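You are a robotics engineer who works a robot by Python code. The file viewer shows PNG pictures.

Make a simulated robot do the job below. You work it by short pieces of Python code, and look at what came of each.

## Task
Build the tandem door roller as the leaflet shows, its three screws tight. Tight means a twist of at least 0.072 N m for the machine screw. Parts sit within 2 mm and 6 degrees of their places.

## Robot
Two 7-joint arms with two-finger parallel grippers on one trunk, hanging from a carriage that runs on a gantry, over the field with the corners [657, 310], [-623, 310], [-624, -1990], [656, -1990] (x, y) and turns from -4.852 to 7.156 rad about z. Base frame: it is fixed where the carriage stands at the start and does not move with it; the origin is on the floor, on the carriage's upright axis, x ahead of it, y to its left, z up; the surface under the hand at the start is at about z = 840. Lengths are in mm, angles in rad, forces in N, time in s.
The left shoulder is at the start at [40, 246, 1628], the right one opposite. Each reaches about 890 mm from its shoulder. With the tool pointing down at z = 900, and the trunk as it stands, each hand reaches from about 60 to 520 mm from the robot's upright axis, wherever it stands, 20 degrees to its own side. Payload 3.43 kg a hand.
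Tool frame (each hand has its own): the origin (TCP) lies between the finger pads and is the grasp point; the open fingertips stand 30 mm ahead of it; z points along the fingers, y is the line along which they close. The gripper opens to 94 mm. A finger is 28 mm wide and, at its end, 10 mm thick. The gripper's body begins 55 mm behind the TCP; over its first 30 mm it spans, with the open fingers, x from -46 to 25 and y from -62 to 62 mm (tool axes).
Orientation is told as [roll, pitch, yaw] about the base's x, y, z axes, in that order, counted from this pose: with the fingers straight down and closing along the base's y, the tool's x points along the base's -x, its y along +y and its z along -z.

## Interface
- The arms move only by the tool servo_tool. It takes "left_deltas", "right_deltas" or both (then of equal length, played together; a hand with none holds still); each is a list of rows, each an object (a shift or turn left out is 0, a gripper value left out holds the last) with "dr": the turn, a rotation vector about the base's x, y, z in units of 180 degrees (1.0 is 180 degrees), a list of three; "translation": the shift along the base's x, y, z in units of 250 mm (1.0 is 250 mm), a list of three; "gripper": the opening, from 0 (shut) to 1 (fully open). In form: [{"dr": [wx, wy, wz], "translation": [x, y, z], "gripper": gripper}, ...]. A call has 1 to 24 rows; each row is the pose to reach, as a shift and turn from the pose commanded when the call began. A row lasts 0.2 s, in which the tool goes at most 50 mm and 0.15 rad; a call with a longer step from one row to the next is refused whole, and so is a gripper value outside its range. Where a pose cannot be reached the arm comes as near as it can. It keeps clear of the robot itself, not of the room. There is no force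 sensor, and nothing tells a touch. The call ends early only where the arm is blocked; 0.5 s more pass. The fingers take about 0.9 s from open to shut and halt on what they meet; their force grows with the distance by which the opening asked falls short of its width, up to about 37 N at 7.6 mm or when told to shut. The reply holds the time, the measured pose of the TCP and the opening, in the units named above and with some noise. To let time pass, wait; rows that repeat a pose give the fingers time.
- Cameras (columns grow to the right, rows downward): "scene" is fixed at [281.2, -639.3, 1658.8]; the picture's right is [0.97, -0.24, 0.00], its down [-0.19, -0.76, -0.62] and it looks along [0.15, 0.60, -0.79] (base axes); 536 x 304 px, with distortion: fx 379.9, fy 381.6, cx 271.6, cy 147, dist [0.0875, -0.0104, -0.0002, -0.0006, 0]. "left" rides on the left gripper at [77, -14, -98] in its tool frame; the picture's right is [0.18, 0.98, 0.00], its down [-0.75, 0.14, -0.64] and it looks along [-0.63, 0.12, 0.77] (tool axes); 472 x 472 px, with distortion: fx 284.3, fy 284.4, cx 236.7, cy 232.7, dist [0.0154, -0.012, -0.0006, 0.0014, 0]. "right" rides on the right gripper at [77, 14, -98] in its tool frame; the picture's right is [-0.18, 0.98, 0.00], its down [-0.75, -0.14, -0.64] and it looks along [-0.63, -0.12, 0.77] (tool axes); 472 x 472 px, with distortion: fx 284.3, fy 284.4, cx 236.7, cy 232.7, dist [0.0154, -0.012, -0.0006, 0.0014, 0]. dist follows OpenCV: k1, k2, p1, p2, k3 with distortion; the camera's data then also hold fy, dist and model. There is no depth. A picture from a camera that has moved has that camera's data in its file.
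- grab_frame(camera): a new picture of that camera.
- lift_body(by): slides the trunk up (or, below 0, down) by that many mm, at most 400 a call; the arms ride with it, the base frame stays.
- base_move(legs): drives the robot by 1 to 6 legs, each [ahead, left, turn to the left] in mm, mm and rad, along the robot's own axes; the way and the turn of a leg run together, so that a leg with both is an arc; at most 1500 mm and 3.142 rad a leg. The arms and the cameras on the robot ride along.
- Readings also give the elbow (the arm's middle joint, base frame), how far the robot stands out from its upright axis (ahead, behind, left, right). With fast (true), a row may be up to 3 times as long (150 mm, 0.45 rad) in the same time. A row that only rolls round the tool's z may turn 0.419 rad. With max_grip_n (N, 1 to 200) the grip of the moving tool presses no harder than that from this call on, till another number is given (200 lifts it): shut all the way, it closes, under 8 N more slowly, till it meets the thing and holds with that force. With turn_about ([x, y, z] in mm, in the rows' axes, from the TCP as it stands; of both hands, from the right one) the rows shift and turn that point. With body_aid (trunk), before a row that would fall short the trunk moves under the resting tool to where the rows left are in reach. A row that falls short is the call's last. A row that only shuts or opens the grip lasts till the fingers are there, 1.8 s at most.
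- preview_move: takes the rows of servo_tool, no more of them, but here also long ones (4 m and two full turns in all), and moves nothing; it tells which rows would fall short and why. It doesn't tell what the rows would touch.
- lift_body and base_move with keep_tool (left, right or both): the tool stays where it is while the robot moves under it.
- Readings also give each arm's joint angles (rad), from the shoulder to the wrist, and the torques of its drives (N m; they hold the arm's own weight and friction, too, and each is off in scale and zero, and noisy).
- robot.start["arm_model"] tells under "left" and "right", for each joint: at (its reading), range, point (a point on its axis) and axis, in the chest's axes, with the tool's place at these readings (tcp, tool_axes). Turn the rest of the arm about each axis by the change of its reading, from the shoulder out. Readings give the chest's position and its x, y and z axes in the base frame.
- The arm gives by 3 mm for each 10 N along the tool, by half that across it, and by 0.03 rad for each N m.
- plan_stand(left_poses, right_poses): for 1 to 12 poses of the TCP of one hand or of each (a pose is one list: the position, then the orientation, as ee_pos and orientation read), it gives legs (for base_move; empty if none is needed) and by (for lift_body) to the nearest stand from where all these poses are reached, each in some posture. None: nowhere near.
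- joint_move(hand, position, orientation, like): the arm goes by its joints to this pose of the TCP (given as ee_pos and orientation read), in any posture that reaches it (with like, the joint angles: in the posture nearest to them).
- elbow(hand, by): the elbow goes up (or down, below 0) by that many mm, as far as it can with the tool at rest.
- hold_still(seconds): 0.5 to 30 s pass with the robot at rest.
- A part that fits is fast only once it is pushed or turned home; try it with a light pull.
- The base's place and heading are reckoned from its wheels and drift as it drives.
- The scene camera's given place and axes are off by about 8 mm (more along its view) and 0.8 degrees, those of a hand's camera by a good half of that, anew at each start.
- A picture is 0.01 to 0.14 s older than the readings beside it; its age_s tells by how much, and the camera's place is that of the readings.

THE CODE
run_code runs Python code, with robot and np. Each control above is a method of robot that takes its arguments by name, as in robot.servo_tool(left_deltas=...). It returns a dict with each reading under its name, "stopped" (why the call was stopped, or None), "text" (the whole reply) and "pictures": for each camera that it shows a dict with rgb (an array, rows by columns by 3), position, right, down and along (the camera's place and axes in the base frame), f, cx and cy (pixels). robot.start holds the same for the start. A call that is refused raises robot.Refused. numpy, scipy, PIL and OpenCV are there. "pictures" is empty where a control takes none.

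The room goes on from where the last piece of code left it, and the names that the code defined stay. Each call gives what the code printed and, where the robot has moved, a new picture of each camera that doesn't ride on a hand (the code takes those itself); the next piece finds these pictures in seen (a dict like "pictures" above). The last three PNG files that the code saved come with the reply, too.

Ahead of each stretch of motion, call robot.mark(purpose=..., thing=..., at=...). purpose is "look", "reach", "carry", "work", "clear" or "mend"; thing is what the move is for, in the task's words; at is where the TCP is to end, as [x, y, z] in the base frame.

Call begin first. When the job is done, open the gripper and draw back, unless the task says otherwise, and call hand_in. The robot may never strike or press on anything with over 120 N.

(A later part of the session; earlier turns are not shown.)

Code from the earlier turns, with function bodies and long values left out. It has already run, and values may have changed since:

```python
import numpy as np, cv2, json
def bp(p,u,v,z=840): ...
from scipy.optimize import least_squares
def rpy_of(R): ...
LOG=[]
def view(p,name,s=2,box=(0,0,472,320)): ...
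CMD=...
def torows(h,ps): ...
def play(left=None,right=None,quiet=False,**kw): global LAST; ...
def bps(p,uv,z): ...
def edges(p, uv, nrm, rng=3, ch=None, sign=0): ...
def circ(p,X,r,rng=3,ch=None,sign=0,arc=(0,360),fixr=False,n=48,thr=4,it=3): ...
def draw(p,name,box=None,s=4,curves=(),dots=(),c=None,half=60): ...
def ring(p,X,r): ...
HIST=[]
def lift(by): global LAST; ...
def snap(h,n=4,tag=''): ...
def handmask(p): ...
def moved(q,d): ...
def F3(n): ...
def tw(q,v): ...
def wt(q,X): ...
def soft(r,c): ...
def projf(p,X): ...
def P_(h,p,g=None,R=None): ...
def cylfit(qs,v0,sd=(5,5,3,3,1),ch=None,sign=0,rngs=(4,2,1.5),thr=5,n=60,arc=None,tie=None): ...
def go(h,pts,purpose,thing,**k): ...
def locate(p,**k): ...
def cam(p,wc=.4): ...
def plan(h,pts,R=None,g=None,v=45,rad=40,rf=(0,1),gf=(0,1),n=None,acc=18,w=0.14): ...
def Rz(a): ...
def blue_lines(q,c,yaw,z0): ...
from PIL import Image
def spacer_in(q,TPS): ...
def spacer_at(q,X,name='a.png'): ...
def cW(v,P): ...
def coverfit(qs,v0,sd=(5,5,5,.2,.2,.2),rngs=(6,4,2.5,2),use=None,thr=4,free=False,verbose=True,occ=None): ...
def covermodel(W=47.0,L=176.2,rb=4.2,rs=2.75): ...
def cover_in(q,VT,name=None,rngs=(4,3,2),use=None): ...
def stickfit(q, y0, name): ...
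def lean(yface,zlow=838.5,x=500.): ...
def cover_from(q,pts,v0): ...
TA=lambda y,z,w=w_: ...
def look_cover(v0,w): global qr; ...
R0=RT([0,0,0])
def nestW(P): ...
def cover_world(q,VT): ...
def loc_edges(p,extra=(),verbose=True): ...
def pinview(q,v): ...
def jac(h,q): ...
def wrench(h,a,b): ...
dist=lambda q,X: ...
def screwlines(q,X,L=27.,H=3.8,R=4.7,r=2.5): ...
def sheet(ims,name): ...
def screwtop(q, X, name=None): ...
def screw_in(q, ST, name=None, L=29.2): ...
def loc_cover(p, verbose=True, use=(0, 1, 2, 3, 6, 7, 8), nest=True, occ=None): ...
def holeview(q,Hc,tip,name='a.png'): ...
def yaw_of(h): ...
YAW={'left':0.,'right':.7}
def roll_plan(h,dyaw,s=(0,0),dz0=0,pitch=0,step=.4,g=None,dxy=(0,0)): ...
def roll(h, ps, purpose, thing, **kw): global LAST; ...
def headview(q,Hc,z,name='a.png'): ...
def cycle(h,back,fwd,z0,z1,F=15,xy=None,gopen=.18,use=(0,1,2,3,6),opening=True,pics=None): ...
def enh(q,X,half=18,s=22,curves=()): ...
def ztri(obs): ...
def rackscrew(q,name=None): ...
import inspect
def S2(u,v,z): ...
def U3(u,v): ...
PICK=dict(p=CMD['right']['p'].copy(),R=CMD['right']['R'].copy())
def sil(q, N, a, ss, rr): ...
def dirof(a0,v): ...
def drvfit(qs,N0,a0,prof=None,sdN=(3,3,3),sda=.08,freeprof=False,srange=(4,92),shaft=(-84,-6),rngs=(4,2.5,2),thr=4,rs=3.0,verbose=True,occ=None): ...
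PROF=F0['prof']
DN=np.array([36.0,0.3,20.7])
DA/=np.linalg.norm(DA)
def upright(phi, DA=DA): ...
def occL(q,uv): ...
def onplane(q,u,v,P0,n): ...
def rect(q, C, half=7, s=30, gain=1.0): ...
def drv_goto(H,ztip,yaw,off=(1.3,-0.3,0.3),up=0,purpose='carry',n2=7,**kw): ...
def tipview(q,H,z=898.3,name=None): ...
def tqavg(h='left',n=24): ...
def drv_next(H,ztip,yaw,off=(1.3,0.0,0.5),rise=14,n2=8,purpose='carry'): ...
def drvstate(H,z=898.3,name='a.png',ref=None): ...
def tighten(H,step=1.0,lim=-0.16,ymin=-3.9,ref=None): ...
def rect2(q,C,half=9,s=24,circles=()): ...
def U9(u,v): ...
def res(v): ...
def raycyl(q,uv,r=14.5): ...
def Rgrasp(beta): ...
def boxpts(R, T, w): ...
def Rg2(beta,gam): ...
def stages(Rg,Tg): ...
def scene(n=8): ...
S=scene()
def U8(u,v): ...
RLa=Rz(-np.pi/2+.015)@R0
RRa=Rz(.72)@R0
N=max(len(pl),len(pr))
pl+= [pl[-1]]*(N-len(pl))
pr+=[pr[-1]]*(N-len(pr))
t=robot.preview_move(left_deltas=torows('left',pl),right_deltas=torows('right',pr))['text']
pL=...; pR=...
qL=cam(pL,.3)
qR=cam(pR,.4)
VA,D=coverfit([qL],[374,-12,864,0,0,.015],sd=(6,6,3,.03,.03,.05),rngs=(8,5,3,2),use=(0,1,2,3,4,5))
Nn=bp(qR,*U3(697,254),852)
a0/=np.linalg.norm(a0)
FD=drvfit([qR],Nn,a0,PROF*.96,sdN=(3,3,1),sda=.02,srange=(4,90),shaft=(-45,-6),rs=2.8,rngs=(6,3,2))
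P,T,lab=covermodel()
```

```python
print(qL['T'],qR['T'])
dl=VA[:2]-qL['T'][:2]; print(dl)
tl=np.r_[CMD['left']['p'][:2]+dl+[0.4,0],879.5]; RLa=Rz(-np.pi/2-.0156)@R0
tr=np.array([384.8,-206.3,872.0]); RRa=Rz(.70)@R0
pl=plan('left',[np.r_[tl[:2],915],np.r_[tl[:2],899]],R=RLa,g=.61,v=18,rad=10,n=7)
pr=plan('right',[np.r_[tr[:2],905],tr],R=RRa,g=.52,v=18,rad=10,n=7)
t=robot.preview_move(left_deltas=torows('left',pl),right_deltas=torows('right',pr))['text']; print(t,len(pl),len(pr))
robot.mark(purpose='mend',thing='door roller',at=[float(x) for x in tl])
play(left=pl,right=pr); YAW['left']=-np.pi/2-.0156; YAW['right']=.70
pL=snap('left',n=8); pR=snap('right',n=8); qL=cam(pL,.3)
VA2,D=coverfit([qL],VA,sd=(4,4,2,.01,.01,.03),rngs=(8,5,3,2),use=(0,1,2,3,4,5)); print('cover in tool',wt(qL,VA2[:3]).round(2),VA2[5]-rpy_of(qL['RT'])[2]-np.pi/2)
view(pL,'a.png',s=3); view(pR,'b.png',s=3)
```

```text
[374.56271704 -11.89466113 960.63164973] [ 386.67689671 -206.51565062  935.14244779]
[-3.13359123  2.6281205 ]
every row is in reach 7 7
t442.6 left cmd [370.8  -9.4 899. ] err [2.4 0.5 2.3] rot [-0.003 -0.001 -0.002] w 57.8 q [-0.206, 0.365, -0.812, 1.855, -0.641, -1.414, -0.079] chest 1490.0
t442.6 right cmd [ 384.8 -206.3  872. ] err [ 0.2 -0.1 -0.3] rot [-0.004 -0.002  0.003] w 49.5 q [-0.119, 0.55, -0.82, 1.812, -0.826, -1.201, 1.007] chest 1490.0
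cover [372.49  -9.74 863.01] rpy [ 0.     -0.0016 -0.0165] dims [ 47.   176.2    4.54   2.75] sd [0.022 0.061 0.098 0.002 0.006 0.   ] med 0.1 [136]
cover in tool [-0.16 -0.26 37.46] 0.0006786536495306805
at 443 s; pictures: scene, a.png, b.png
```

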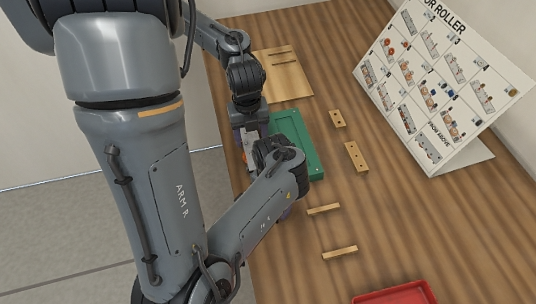

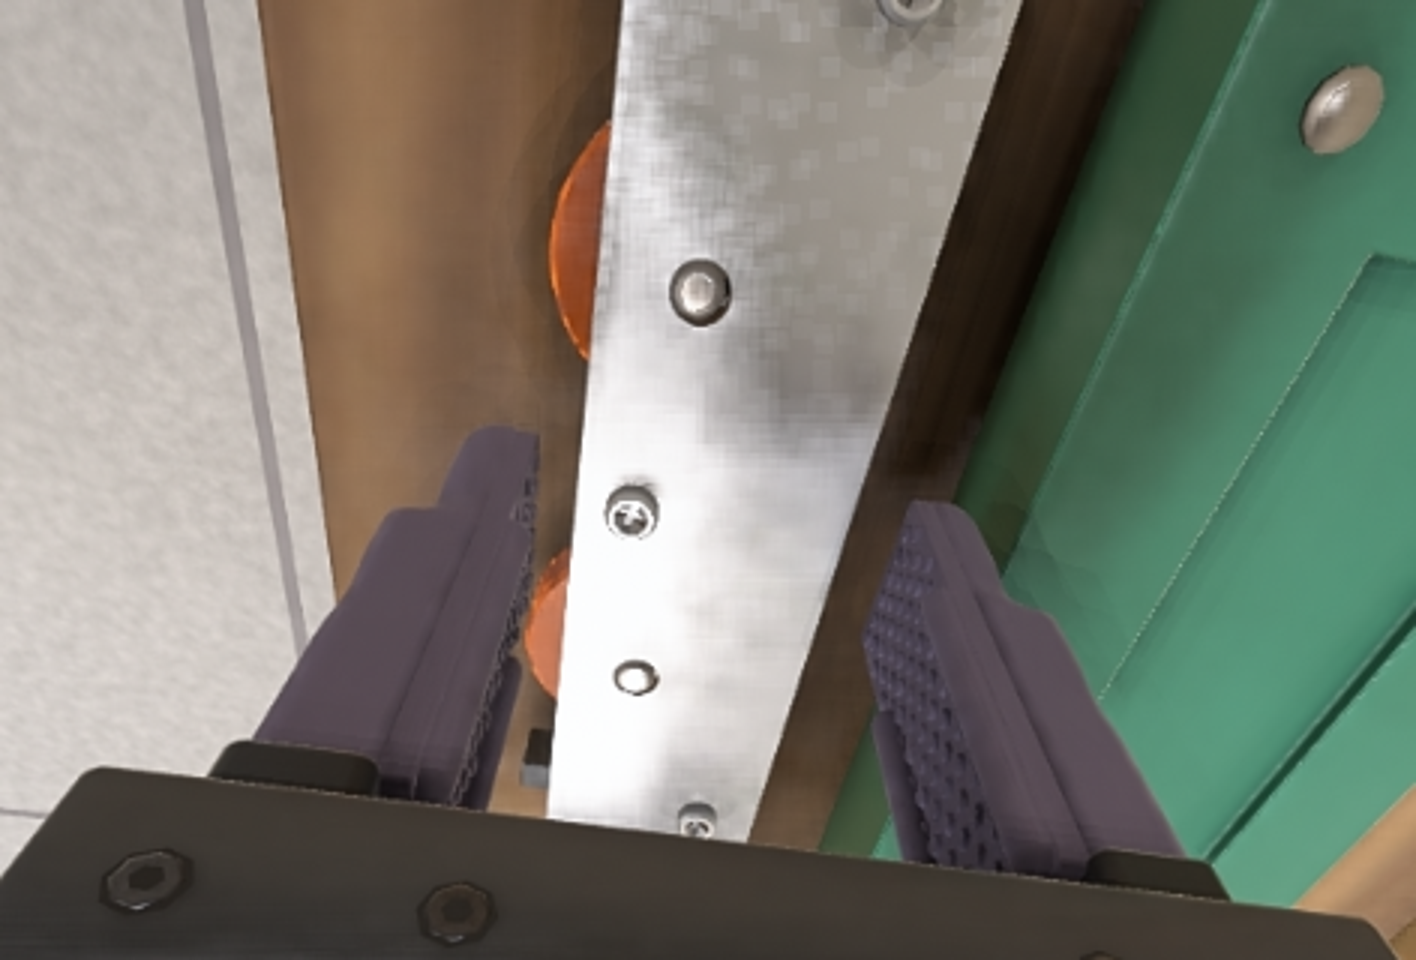

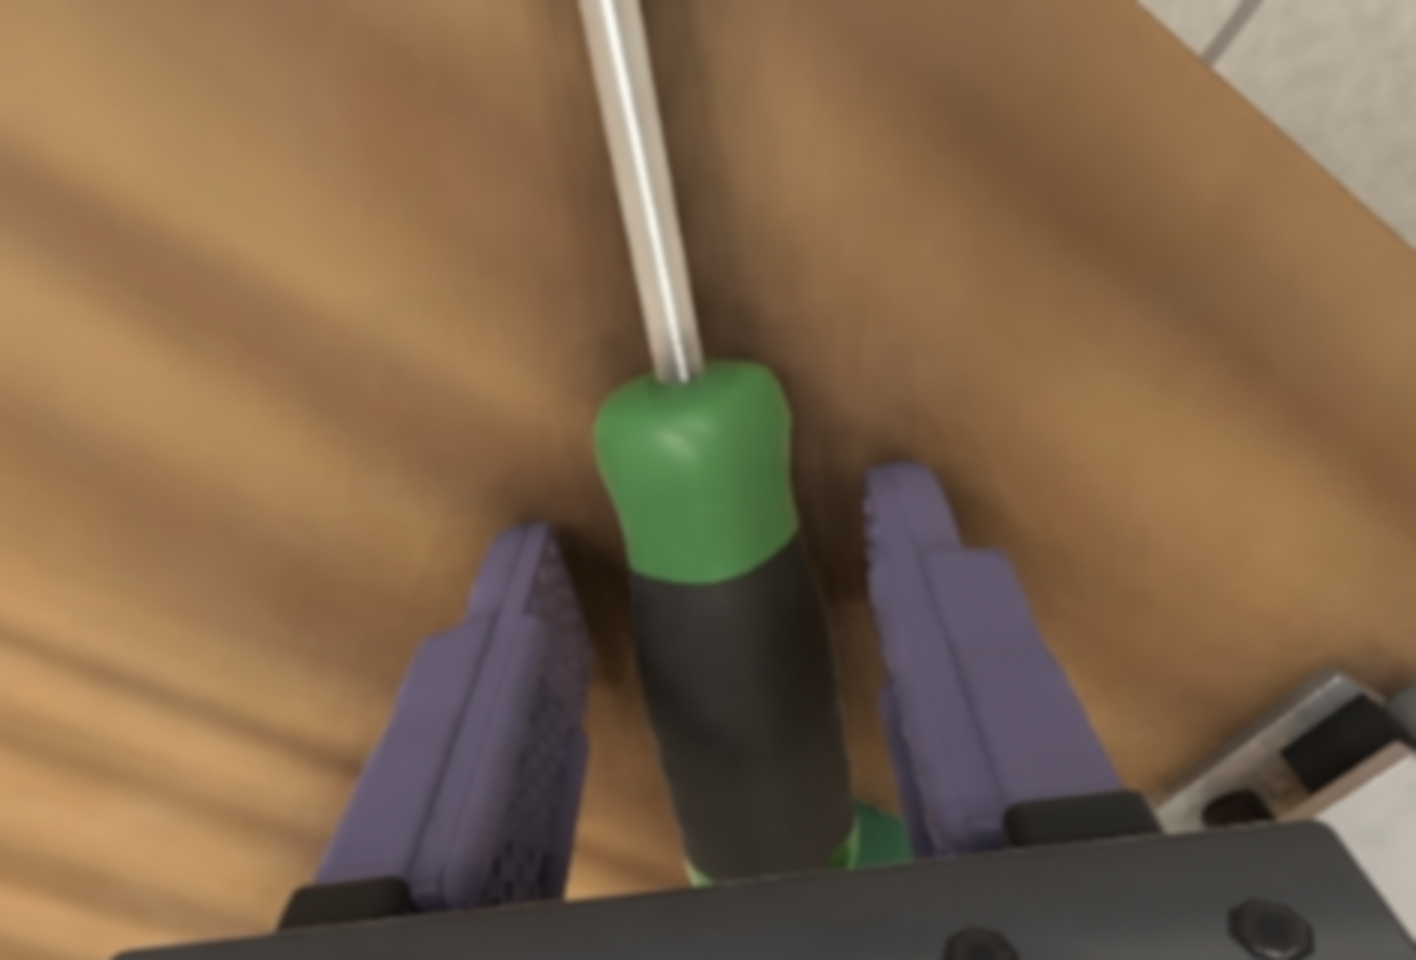

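```python
c=CMD['left']['p'].copy()
pl=plan('left',[c+[0,0,-21.3]],v=9); 
robot.mark(purpose='mend',thing='door roller',at=[float(x) for x in pl[-1]['p']])
play(left=pl)
play(left=[P_('left',CMD['left']['p'],0)],right=[P_('right',CMD['right']['p'],0)],max_grip_n=200)
pL=snap('left',n=8); pR=snap('right',n=8); qL=cam(pL,.3)
VA3,D=coverfit([qL],VA2,sd=(4,4,2,.01,.01,.03),rngs=(8,5,3,2),use=(0,1,2,3,4,5)); print('cover in tool',wt(qL,VA3[:3]).round(2),VA3[5]-rpy_of(qL['RT'])[2]-np.pi/2)
view(pL,'a.png',s=3); view(pR,'b.png',s=3)
```

```text
t443.7 left cmd [370.8  -9.4 877.7] err [1.7 1.  0.5] rot [-0.003 -0.001 -0.002] w 57.8 q [-0.147, 0.394, -0.894, 1.787, -0.585, -1.344, -0.061] chest 1490.0
t445.1 left cmd [370.8  -9.4 877.7] err [1.7 1.1 0.5] rot [ 0.001 -0.002 -0.002] w 46.8 q [-0.147, 0.389, -0.892, 1.784, -0.586, -1.351, -0.061] chest 1490.0
t445.1 right cmd [ 384.8 -206.3  872. ] err [ 0.3  0.  -0.3] rot [-0.003 -0.001  0.003] w 32.0 q [-0.119, 0.55, -0.82, 1.81, -0.826, -1.201, 1.007] chest 1490.0
cover [371.48 -10.45 862.85] rpy [-0.0022 -0.0061 -0.0176] dims [ 47.   176.2    4.51   2.75] sd [0.025 0.059 0.08  0.001 0.005 0.   ] med 0.08 [90]
cover in tool [-1.31  0.02 15.44] -1.7039650699324227e-05
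at 445 s; pictures: scene, a.png, b.png
```

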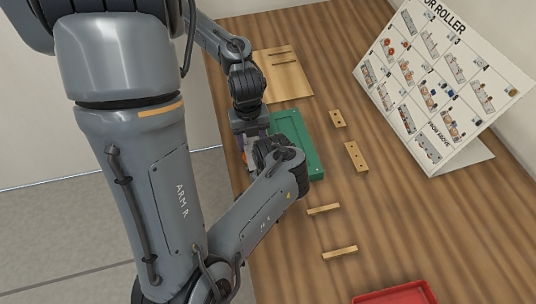

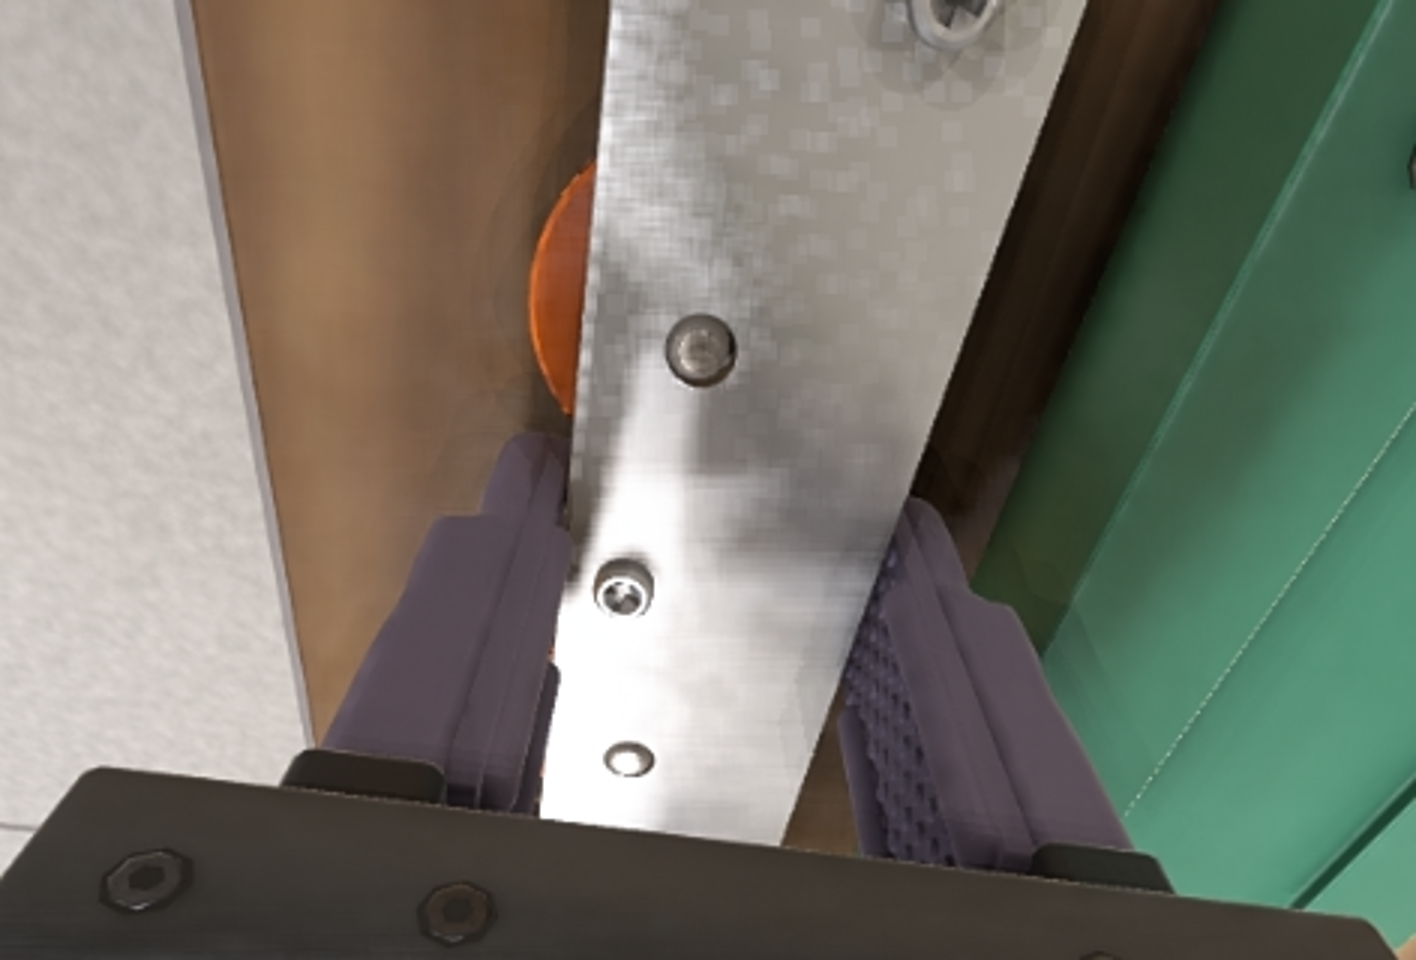

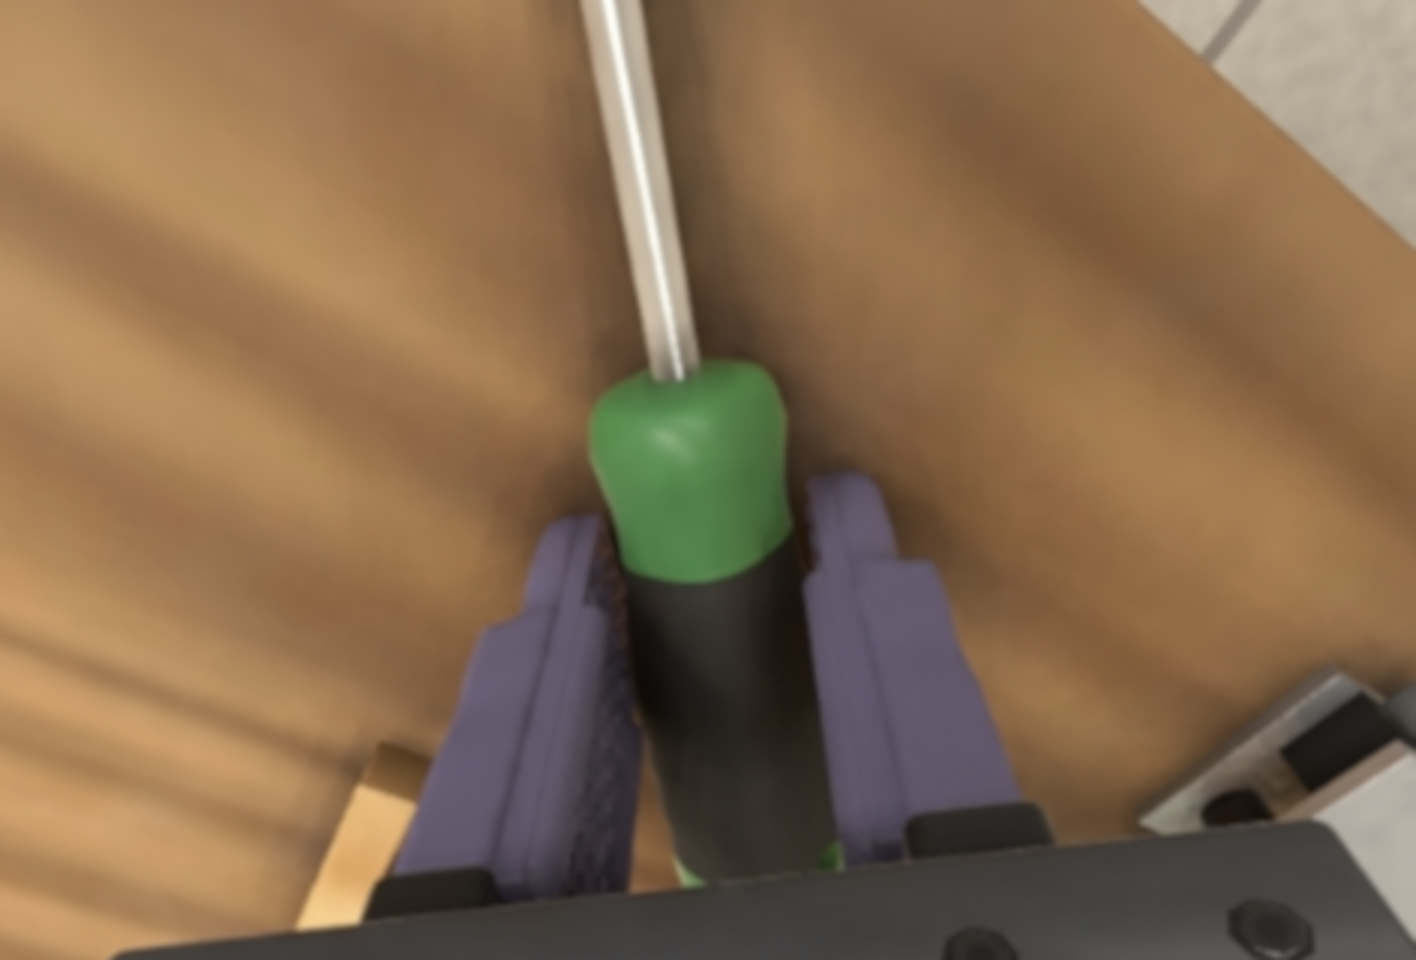

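```python
cl=CMD['left']['p'].copy(); cr=CMD['right']['p'].copy()
RLb=Rz(-np.pi/2-0.002)@R0
tl=np.array([476.15-2.0,-40.7+1.3+0.3,915.5])
pl=plan('left',[cl+[0,0,50],np.r_[tl[:2],927.7],tl],R=RLb,v=14,acc=5,rad=12,n=20)
pr=plan('right',[cr+[0,-4,38],[350,-320,912],[346.3,-330,885]],R=PICK['R'],v=18,rf=(.15,.93),rad=15,w=.145)
N=max(len(pl),len(pr)); print(len(pl),len(pr)); pl+= [pl[-1]]*(N-len(pl)); pr+=[pr[-1]]*(N-len(pr))
for a,b in list(zip(pl,pr))[::2]: print(a['p'].round(),b['p'].round(),'tip',(b['p']+b['R']@(DN-101*DA)).round(),'end',(b['p']+b['R']@(DN+108*DA)).round())
if N<=24: t=robot.preview_move(left_deltas=torows('left',pl),right_deltas=torows('right',pr))['text']
else: t=robot.preview_move(left_deltas=torows('left',pl[1::2]+pl[-1:]),right_deltas=torows('right',pr[1::2]+pr[-1:]))['text']
print(t)
```

```text
20 19
[371.  -9. 879.] [ 385. -207.  881.] tip [ 279. -294.  852.] end [ 440. -162.  868.]
[371.  -9. 893.] [ 384. -213.  906.] tip [ 267. -283.  877.] end [ 445. -176.  893.]
[371.  -9. 912.] [ 379. -228.  910.] tip [ 247. -263.  882.] end [ 448. -210.  898.]
[378. -11. 927.] [ 374. -244.  911.] tip [ 237. -240.  882.] end [ 446. -247.  898.]
[396. -17. 928.] [ 369. -261.  911.] tip [ 239. -218.  882.] end [ 437. -283.  899.]
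[414. -22. 928.] [ 364. -277.  911.] tip [ 251. -200.  883.] end [ 423. -318.  899.]
[432. -27. 928.] [ 358. -293.  912.] tip [ 272. -187.  883.] end [ 403. -349.  899.]
[450. -32. 928.] [ 353. -310.  911.] tip [ 301. -184.  883.] end [ 381. -376.  899.]
[468. -37. 927.] [ 349. -323.  903.] tip [ 334. -187.  874.] end [ 356. -394.  890.]
[474. -39. 917.] [ 346. -330.  885.] tip [ 348. -193.  857.] end [ 346. -402.  873.]
every row is in reach
at 445 s; pictures: scene
```

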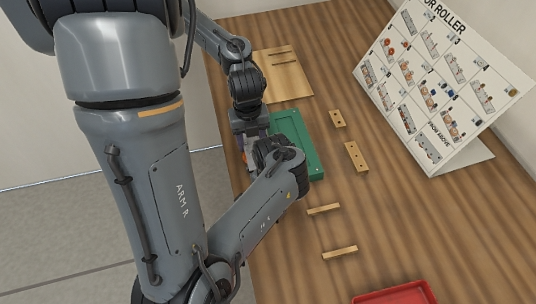

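```python
pr=pr[:19]+[P_('right',[346.3,-330,z],R=PICK['R']) for z in (878,874,872.4)]
pl=pl+[pl[-1]]*(len(pr)-len(pl))
t=robot.preview_move(left_deltas=torows('left',pl),right_deltas=torows('right',pr))['text']; print(t)
assert t=='every row is in reach'
robot.mark(purpose='mend',thing='door roller',at=[float(x) for x in tl])
play(left=pl,right=pr); YAW['left']=-np.pi/2-.002; YAW['right']=-np.pi/2
pL=snap('left',n=10); pR=snap('right',n=8)
view(pL,'a.png',s=3); view(pR,'b.png',s=3)
```

```text
every row is in reach
t450.0 left cmd [474.2 -39.1 915.5] err [2.7 0.  1.1] rot [-0.    -0.001  0.003] w 46.8 q [-0.103, 0.098, -0.579, 1.681, -0.71, -1.532, -0.269] chest 1489.0
t450.0 right cmd [ 346.3 -330.   872.4] err [-0.5  0.8 -0.7] rot [-0.001 -0.     0.003] w 32.0 q [-0.731, 0.187, -0.01, 1.948, -0.353, -1.183, 2.023] chest 1489.0
at 450 s; pictures: scene, a.png, b.png
```

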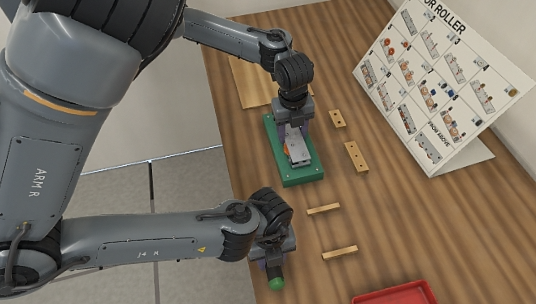

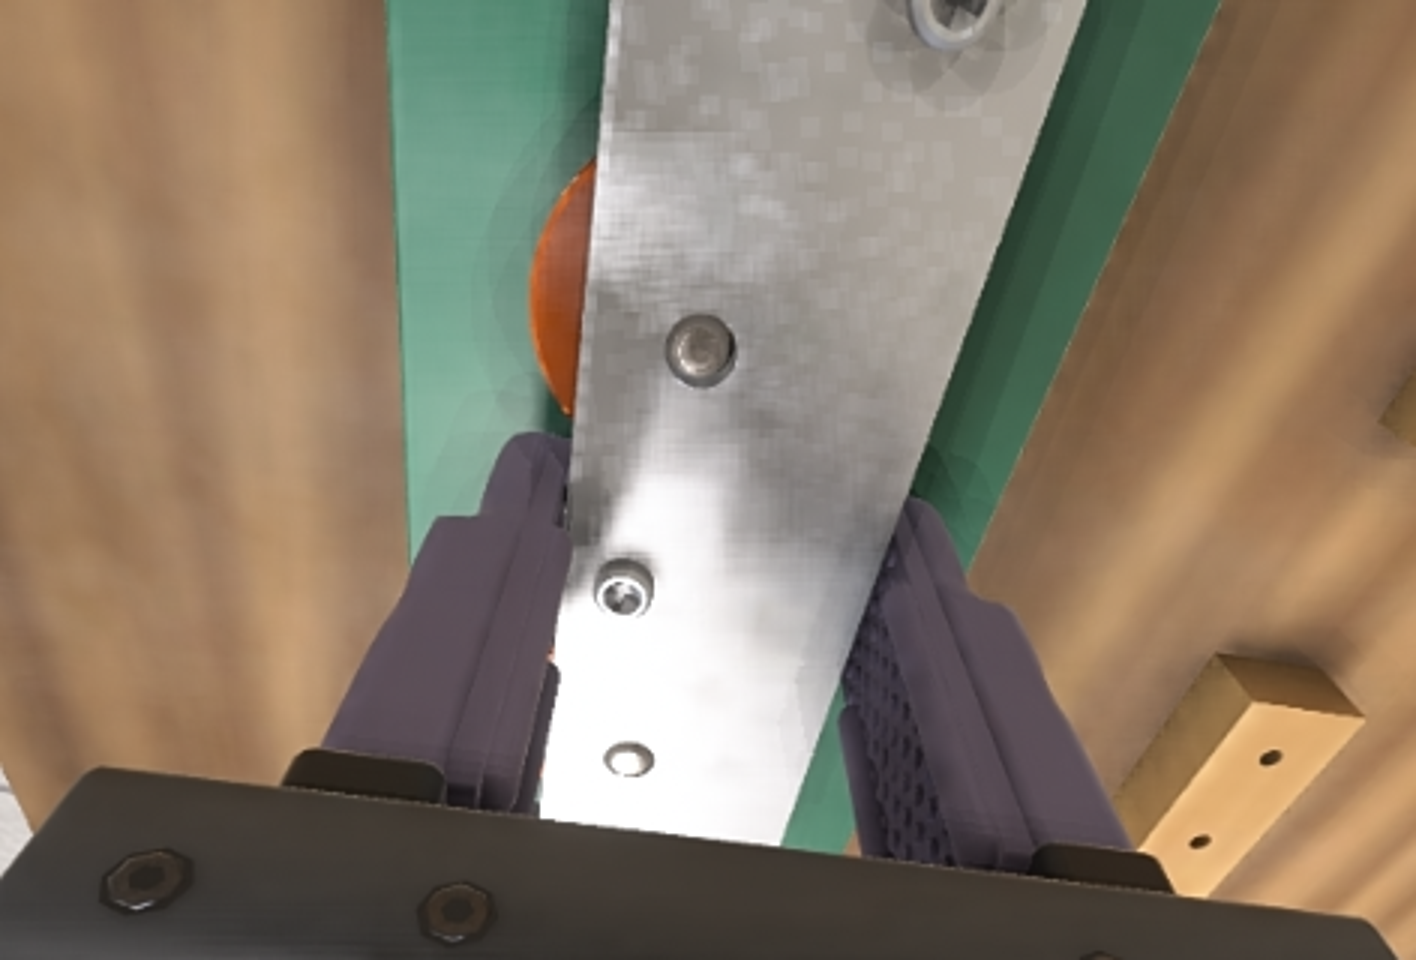

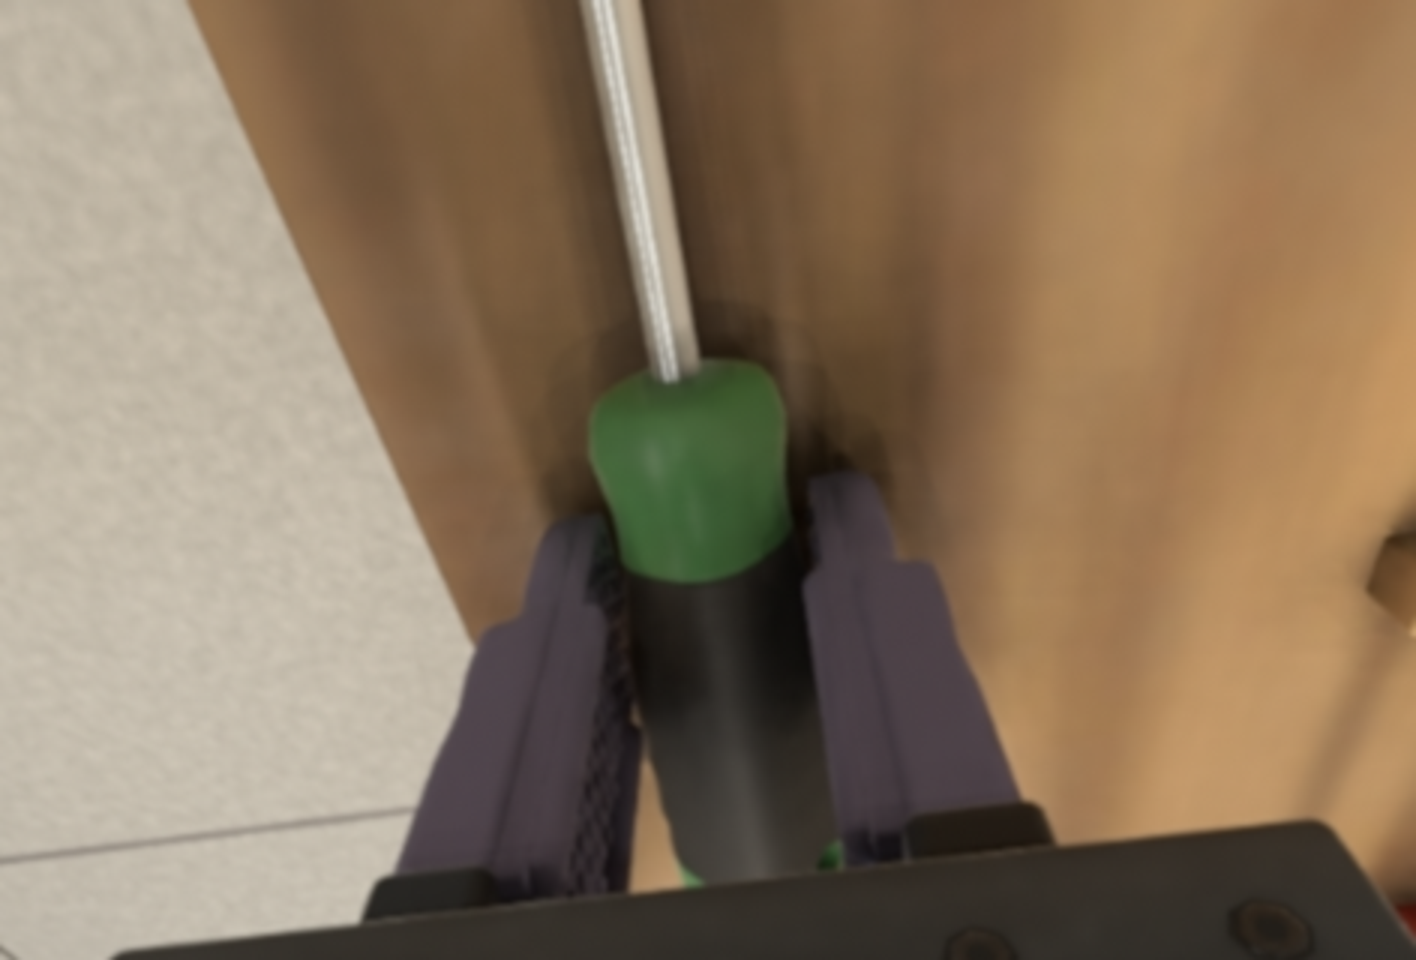

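```python
# rack holes, from earlier pictures that also show the nest
RH=[]
for i,uvs in ((217,[(1241,188),(1171,276),(1106,355)]),(215,[(1145,360),(1087,430),(1035,493)])):
    q=locate(LOG[i],skip=('s0','s1','s2','pf'),keep=False)
    RH.append([circ(q,bp(q,*U3(*uv),858.5),2.8,rng=2,fixr=True)['X'] for uv in uvs]); print(np.round(RH[-1],2))
RH=np.mean(RH,0)
q0=cam(pL,.3)
def nestloc(q0,holes):
    d=np.zeros(6); PR=np.r_[1.5,1.,1,.002,.002,.005]
    ys=np.arange(-140,60,3.); P=np.r_[np.c_[ys*0+424.65,ys,ys*0+871.27],np.c_[ys*0+527.64,ys,ys*0+871.27]]; m=handmask(q0)
    for rng in (6,3,2):
        q=moved(q0,d); uv=projf(q,P); tg=projf(q,P+[0,.1,0])-uv; nr=np.c_[tg[:,1],-tg[:,0]]; nr/=np.linalg.norm(nr,axis=1)[:,None]
        ok=(uv[:,0]>4)&(uv[:,0]<467)&(uv[:,1]>4)&(uv[:,1]<175)
        e,s=edges(q,uv,nr,rng,[1,-1,0],0); ok&=s>3
        hu=[(X,circ(q,bp(q,*U3(*u),858.5),2.8,rng=2,fixr=True)['uv']) for X,u in holes]
        so=least_squares(lambda d:np.r_[soft(np.sum((projf(moved(q0,d),P[ok])-e[ok])*nr[ok],1)/.25,max(1,rng-1)),np.ravel([(projf(moved(q0,d),X)[0]-u)/.4 for X,u in hu]),d/PR],d,x_scale=PR); d=so.x
    q=moved(q0,d); print('T',q['T'].round(2),'T-cmd',(q['T']-q0['cmd']).round(2),rpy_of(q['RT']).round(4),ok.sum(),np.sqrt(np.diag(np.linalg.inv(so.jac.T@so.jac)))[:3].round(2),(so.fun[-6-2*len(hu):-6]*.4).round(1)); return q
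qn=nestloc(q0,[(RH[0],(1270,757)),(RH[1],(1200,841))]); qn_=nestloc(q0,[])
VH,D=coverfit([qn],[476.2,-40.7,900.5,0,0,0],sd=(4,4,2,.01,.01,.03),rngs=(8,5,3,2),use=(0,1,2,3,4,5))
zc=VH[2]
vc,Dc=cylfit([qn],[*cW(VH,np.array([[-13.47,0,0]]))[0][:2],zc+2.6,zc,4.7],sd=(2,2,.3,.05,.2),rngs=(3,2,1.5),thr=3)
print('C head - thread',vc[:2]-F3('s0')[:2])
for nm,yy in (('h2',36.05),('h1',-36.05)):
    c=circ(qn,np.r_[cW(VH,np.array([[-8.5,yy,0]]))[0][:2],zc+2],2.2,rng=2.5,thr=3); print(nm,(c['X']-F3(nm))[:2].round(2),round(c['r'],2),c['n'])
c=circ(qn,np.r_[cW(VH,np.array([[10.53,74.2,0]]))[0][:2],zc+2.6],4.7,rng=2.5,thr=3,fixr=True,arc=(180,360)); print('A',(c['X']-F3('s2'))[:2].round(2),c['n'])
draw(qn,'a.png',box=(170,0,350,270),s=6,dots=[(Dc[0][2],'yellow'),(c['e'],'yellow')])
```

```text
loc T [ 470.99 -189.74 1107.69] T-cmd [1.39 0.46 2.19] rpy [-1.0000e-04  1.4000e-03 -1.2716e+00] med 0.1 n 78 sd [0.61 0.49 1.17] nest [ 0.001  0.182 -0.   ] r3 r4 ff fr 
[[ 628.3   -88.04  858.5 ]
 [ 628.19 -120.05  858.5 ]
 [ 627.78 -152.47  858.5 ]]
loc T [ 453.41 -130.88 1108.9 ] T-cmd [ 1.73 -0.11  0.9 ] rpy [ 0.0048  0.0025 -1.2758] med 0.08 n 99 sd [0.59 0.55 1.08] nest [-0.007  0.191 -0.001] r3 r4 ff fr 
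[[ 627.72  -88.4   858.5 ]
 [ 627.67 -119.76  858.5 ]
 [ 627.55 -151.95  858.5 ]]
T [477.96 -39.53 914.65] T-cmd [ 3.81 -0.43 -0.85] [ 0.0046 -0.0033 -1.5691] 49 [0.11 0.31 0.08] [0.3 0.6 0.7 0.3]
T [478.21 -39.08 914.54] T-cmd [ 4.06  0.02 -0.96] [-3.0000e-04 -9.0000e-04 -1.5703e+00] 48 [0.13 1.   0.08] []
cover [478.04 -40.91 899.25] rpy [-0.0049 -0.004   0.0015] dims [ 47.   176.2    4.52   2.75] sd [0.027 0.062 0.085 0.002 0.005 0.001] med 0.1 [84]
cyl [464.29 -40.29 901.12 899.27   4.42] sd [0.03 0.07 0.17 0.05 0.04] med 0.14 [58]
C head - thread [1.62889964 0.43890975]
h2 [1.68 0.31] 2.84 41
h1 [2.05 0.39] 3.26 46
A [0.97 0.78] 19
at 450 s; pictures: a.png
```

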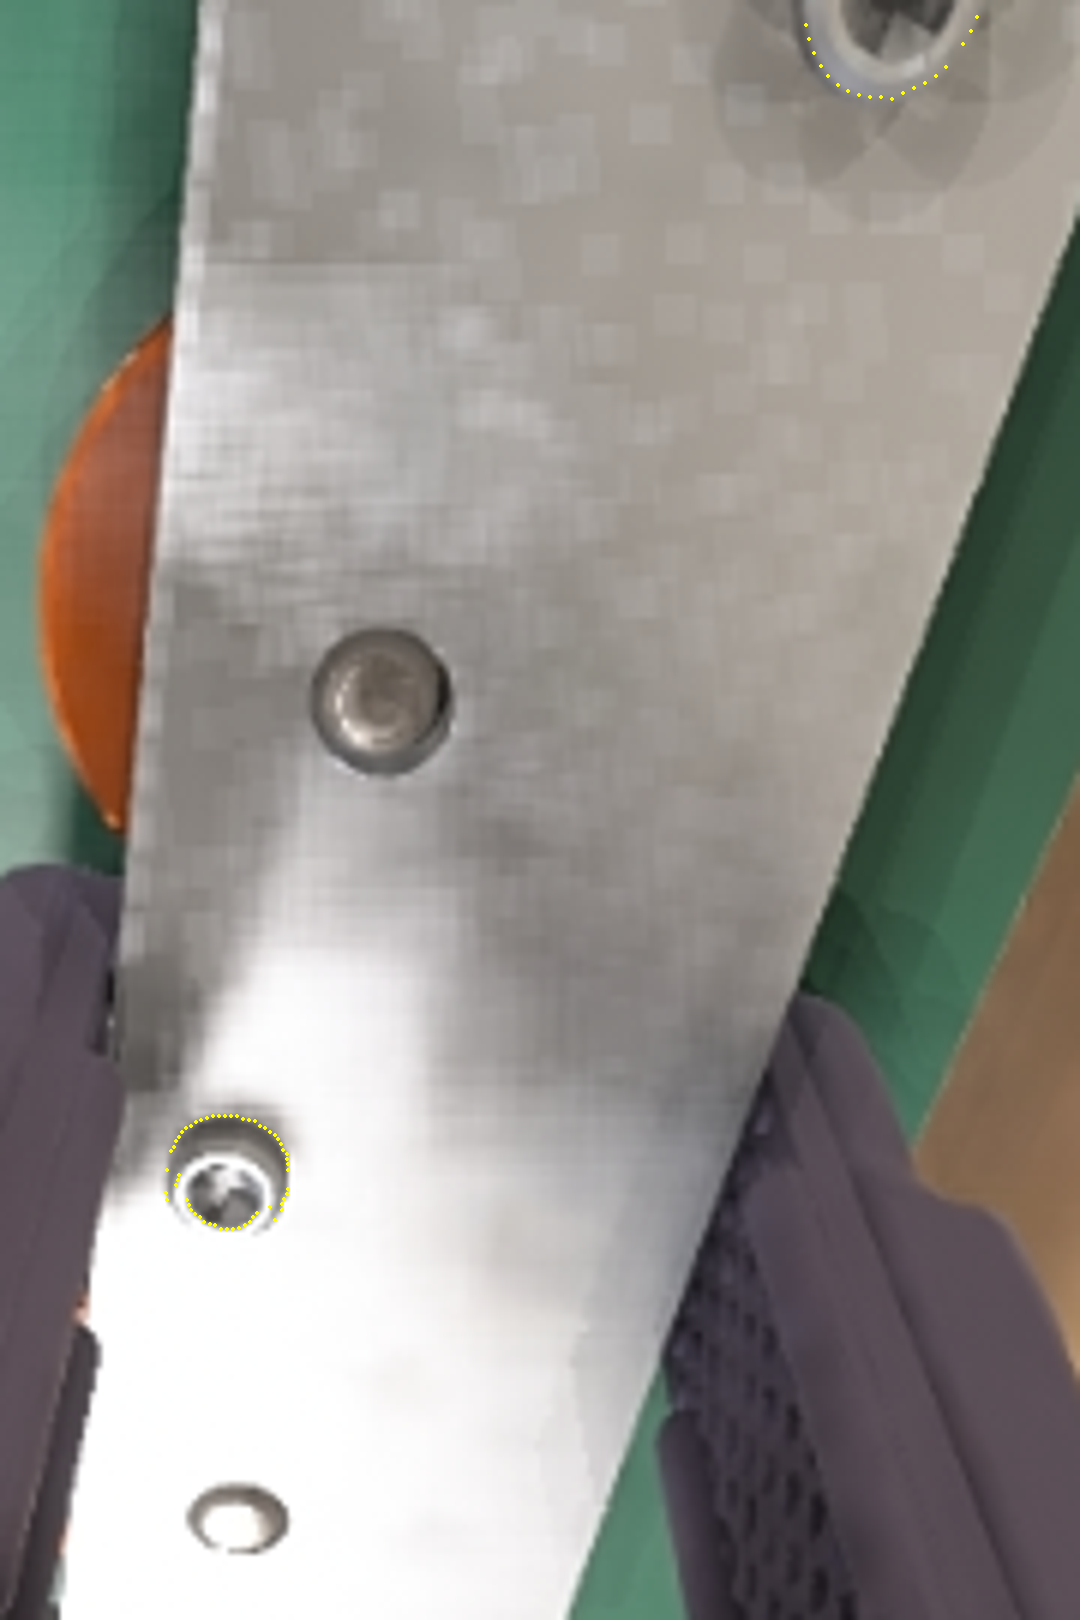

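```python
CT=wt(qn,VH[:3]); BOFF=np.array([1.7,0.3])-(VH[:2]-[476.135,-40.68])   # base plate centre minus cover centre
def inpocket():
    p=snap('left',n=10); q0=cam(p,.3); h=[(RH[k],projf(q0,RH[k])[0]*3+np.array(U)) for k,U in ((0,dU[0]),(1,dU[1]))]
    qn=nestloc(q0,h); V,D=coverfit([qn],np.r_[tw(qn,CT),0,0,0],sd=(2,2,2,.01,.01,.03),rngs=(5,3,2),use=(0,1,2,3,4,5))
    print('base plate - pocket',(V[:2]+BOFF-[476.135,-40.68]).round(2),'height over seat',round(V[2]-893.6,2),'tq',HIST[-1]['tq']); return qn,V
dU=[np.array((1270,757))-projf(q0,RH[0])[0]*3,np.array((1200,841))-projf(q0,RH[1])[0]*3]
h0=HIST[-1]; c=CMD['left']['p'].copy()
go('left',[c+[-1.75,-0.3,-2.8]],'mend','door roller',R=Rz(-.005)@CMD['left']['R'],v=2); YAW['left']-=.005
qn,V=inpocket()
```

```text
t450.7 left cmd [472.4 -39.4 912.7] err [1.4 0.8 1.1] rot [ 0.     0.001 -0.004] w 46.8 q [-0.098, 0.106, -0.595, 1.672, -0.709, -1.518, -0.265] chest 1489.0
T [474.73 -38.63 913.6 ] T-cmd [2.33 0.77 0.9 ] [-1.0000e-04 -4.0000e-04 -1.5782e+00] 26 [0.23 0.47 0.54] [-0.1  0.2  0.4 -0.3]
cover [474.71 -39.97 898.19] rpy [-0.0025 -0.0015 -0.0077] dims [ 47.   176.2    4.52   2.75] sd [0.027 0.062 0.085 0.001 0.005 0.   ] med 0.08 [86]
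base plate - pocket [-1.63  1.24] height over seat 4.59 tq [ 6.23 -3.88  0.9   8.56  0.01 -0.04  0.01]
at 451 s; pictures: scene
```

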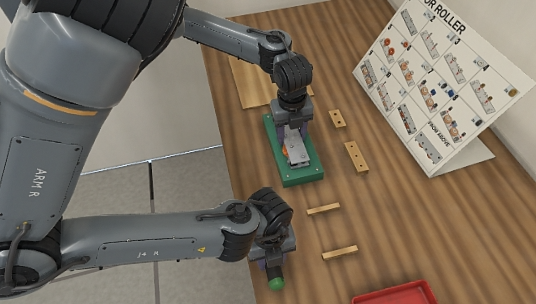

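```python
ys=np.arange(-140,60,3.); PN=[np.c_[ys*0+x,ys,ys*0+871.27] for x in (424.65,527.64)]
qp=nestloc(cam(pL,.3),[(RH[0],(1270,757)),(RH[1],(1200,841))])
sheet([draw(q,None,box=(110,0,450,300),s=3,curves=[(projf(q,P),'red') for P in PN]+[(ring(q,X,2.8),'cyan') for X in RH]) for q in (qp,qn)],'a.png')
# where the green ends, row by row
for q in (qp,qn):
    g=q['rgbf'][...,1]-q['rgbf'][...,0]; out=[]
    for v in (10,50,90,130,170):
        row=g[v]; l=np.where(row[100:200]>8)[0][0]+100; r=np.where(row[280:440]>8)[0][-1]+280
        lo,hi=row[l-4:l-2].mean(),row[l+2:l+4].mean(); ul=l+2-np.sum((row[l-3:l+3]-lo)/(hi-lo))+.5
        lo,hi=row[r+3:r+5].mean(),row[r-3:r-1].mean(); ur=r-2.5+np.sum((row[r-2:r+4]-lo)/(hi-lo))
        out.append((bp(q,ul,v,871.27)[0].round(2),bp(q,ur,v,871.27)[0].round(2)))
    print(np.array(out).T)
```

```text
T [477.96 -39.53 914.65] T-cmd [ 3.81 -0.43 -0.85] [ 0.0046 -0.0033 -1.5691] 49 [0.11 0.31 0.08] [0.3 0.6 0.7 0.3]
[[424.63 424.56 424.59 424.65 424.56]
 [527.55 527.63 527.69 527.65 527.77]]
[[422.48 422.46 422.48 422.52 422.5 ]
 [527.63 527.66 527.58 527.64 527.62]]
at 451 s; pictures: a.png
```

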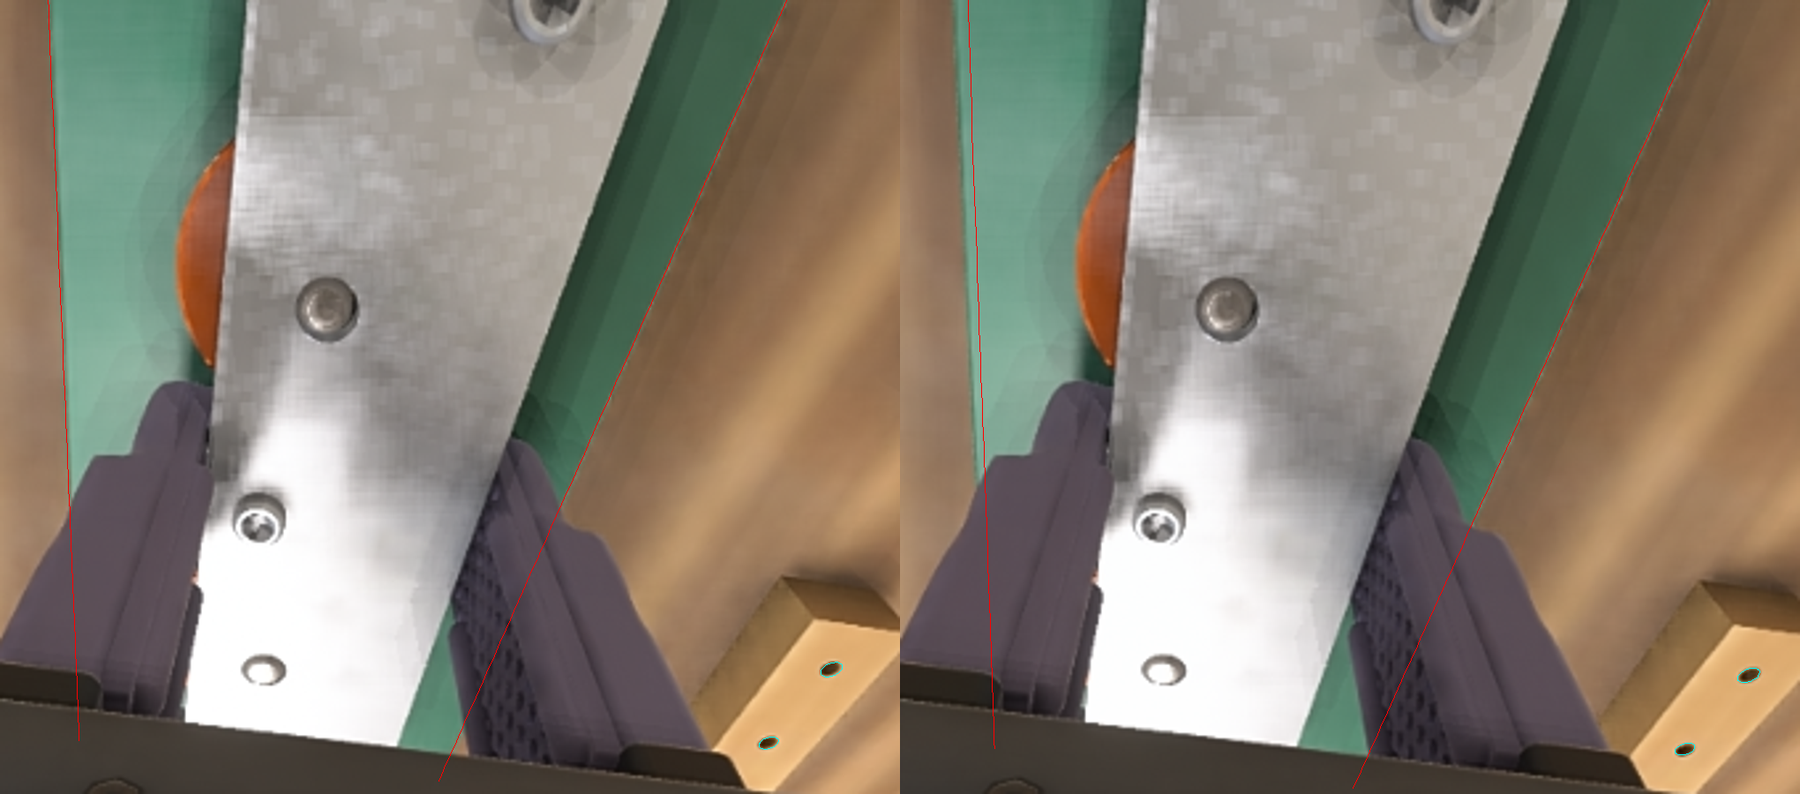

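```python
for i in (222,225,229,215,217,196,198,189):
    q=locate(LOG[i],skip=('s0','s1','s2','pf'),keep=False,verbose=False); m=handmask(LOG[i]); o=[]
    for x0 in (424.0,527.64):
        P=np.c_[ys*0+x0,ys,ys*0+871.27]; uv=projf(q,P); tg=projf(q,P+[0,.1,0])-uv; nr=np.c_[tg[:,1],-tg[:,0]]; nr/=np.linalg.norm(nr,axis=1)[:,None]
        ok=(uv[:,0]>6)&(uv[:,0]<465)&(uv[:,1]>6)&(uv[:,1]<280); ok[ok]=~m[uv[ok,1].astype(int),uv[ok,0].astype(int)]
        e,s=edges(q,uv,nr,4,[1,-1,0],0); ok&=s>6
        o.append((round(float(np.median(bps(q,e[ok],871.27)[:,0])),2),int(ok.sum())) if ok.sum()>3 else None)
    print(i,q['position'].round(),o,(q['T']-LOG[i]['cmd']).round(1))
```

```text
222 [ 556. -122. 1191.] [(423.43, 42), (528.1, 67)] [1.1 0.8 0.6]
225 [ 534.  -39. 1191.] [(423.42, 63), (528.27, 20)] [ 2.  -0.8  0.8]
229 [ 559.   24. 1191.] [(423.88, 52), (528.6, 67)] [ 2.3 -0.8  0.3]
215 [ 419.  -69. 1204.] [(422.5, 22), (527.6, 40)] [ 1.7 -0.1  0.9]
217 [ 437. -128. 1203.] [None, (527.61, 18)] [1.4 0.5 2.2]
196 [ 517.  -86. 1021.] [(422.6, 36), (527.64, 43)] [ 1.6 -0.3  0.6]
198 [ 535.  -46. 1021.] [(423.23, 41), (528.01, 44)] [ 2.2 -0.3  0.1]
189 [ 523.  -76. 1050.] [(422.84, 40), (527.65, 40)] [1.  0.1 0.1]
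at 451 s; pictures: none, as the robot has not moved
```

```python
src=inspect.getsource(nestloc).replace('424.65','422.55'); exec(src)
qn,V=inpocket()
off=V[:2]+BOFF-[476.135,-40.68]; dyaw=-(V[5]+.004); print(off,dyaw)
c=CMD['left']['p'].copy()
go('left',[c+[-off[0],-off[1]*.8,-(V[2]-893.6-2.7)]],'mend','door roller',R=Rz(dyaw*.8)@CMD['left']['R'],v=2); YAW['left']+=dyaw*.8
qn,V=inpocket()
```

```text
T [474.76 -38.67 913.54] T-cmd [2.36 0.73 0.84] [-0.0000e+00 -5.0000e-04 -1.5782e+00] 49 [0.1  0.31 0.08] [-0.1  0.2  0.4 -0.3]
cover [474.74 -40.01 898.13] rpy [-0.0026 -0.0016 -0.0077] dims [ 47.   176.2    4.52   2.75] sd [0.027 0.062 0.085 0.001 0.005 0.   ] med 0.08 [86]
base plate - pocket [-1.59  1.2 ] height over seat 4.53 tq [ 6.23 -3.88  0.9   8.56  0.01 -0.04  0.01]
[-1.59462691  1.19616783] 0.0036618537212882284
t451.6 left cmd [474.  -40.4 910.9] err [ 1.7 -0.3  1. ] rot [-0.    -0.    -0.005] w 46.8 q [-0.091, 0.108, -0.6, 1.663, -0.703, -1.513, -0.262] chest 1489.0
T [476.27 -39.52 912.19] T-cmd [2.27 0.84 1.31] [ 5.0000e-04 -1.1000e-03 -1.5762e+00] 48 [0.1  0.31 0.08] [ 0.   0.2  0.4 -0.1]
cover [476.27 -40.85 896.79] rpy [-0.0022 -0.0001 -0.0054] dims [ 47.   176.2    4.52   2.75] sd [0.027 0.062 0.086 0.001 0.005 0.001] med 0.07 [85]
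base plate - pocket [-0.07  0.35] height over seat 3.19 tq [ 7.05 -4.09  0.56  8.07  0.02  0.07 -0.03]
at 452 s; pictures: scene
```

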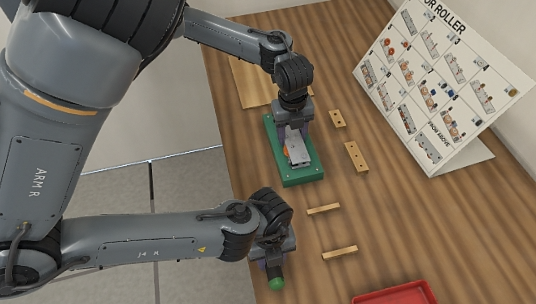

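```python
h0=HIST[-1]; c=CMD['left']['p'].copy()
go('left',[c+[0.05,-0.3,-1],c+[0.05,-0.3,-4.8]],'mend','door roller',v=1.6,rad=.2)
qn,V=inpocket(); print(wrench('left',h0,HIST[-1]))
S=scene(); Image.fromarray(S['rgb'][110:195,255:335]).resize((80*12,85*12),Image.BICUBIC).save('a.png')
```

```text
t452.8 left cmd [474.  -40.7 906.1] err [1.3 0.8 3. ] rot [-0.001  0.    -0.002] w 46.8 q [-0.084, 0.113, -0.613, 1.653, -0.696, -1.503, -0.257] chest 1489.2
T [476.24 -39.78 909.52] T-cmd [2.19 0.88 3.45] [ 1.8000e-03  1.0000e-04 -1.5758e+00] 47 [0.1  0.31 0.08] [ 0.2 -0.   0.   0. ]
cover [476.25 -41.09 894.14] rpy [-0.0012 -0.0022 -0.005 ] dims [ 47.   176.2    4.51   2.75] sd [0.026 0.062 0.086 0.002 0.005 0.001] med 0.08 [86]
base plate - pocket [-0.08  0.12] height over seat 0.54 tq [ 6.53 -3.3   1.13  7.28  0.15  0.23  0.02]
(array([-0.80367314, -1.4089036 ,  2.26745452,  0.48270088, -0.34241212,
       -0.05172369]), array([0.96436497, 1.23810744, 1.78989225, 0.3632673 , 0.87860984,
       0.02900791]))
at 453 s; pictures: scene, a.png
```

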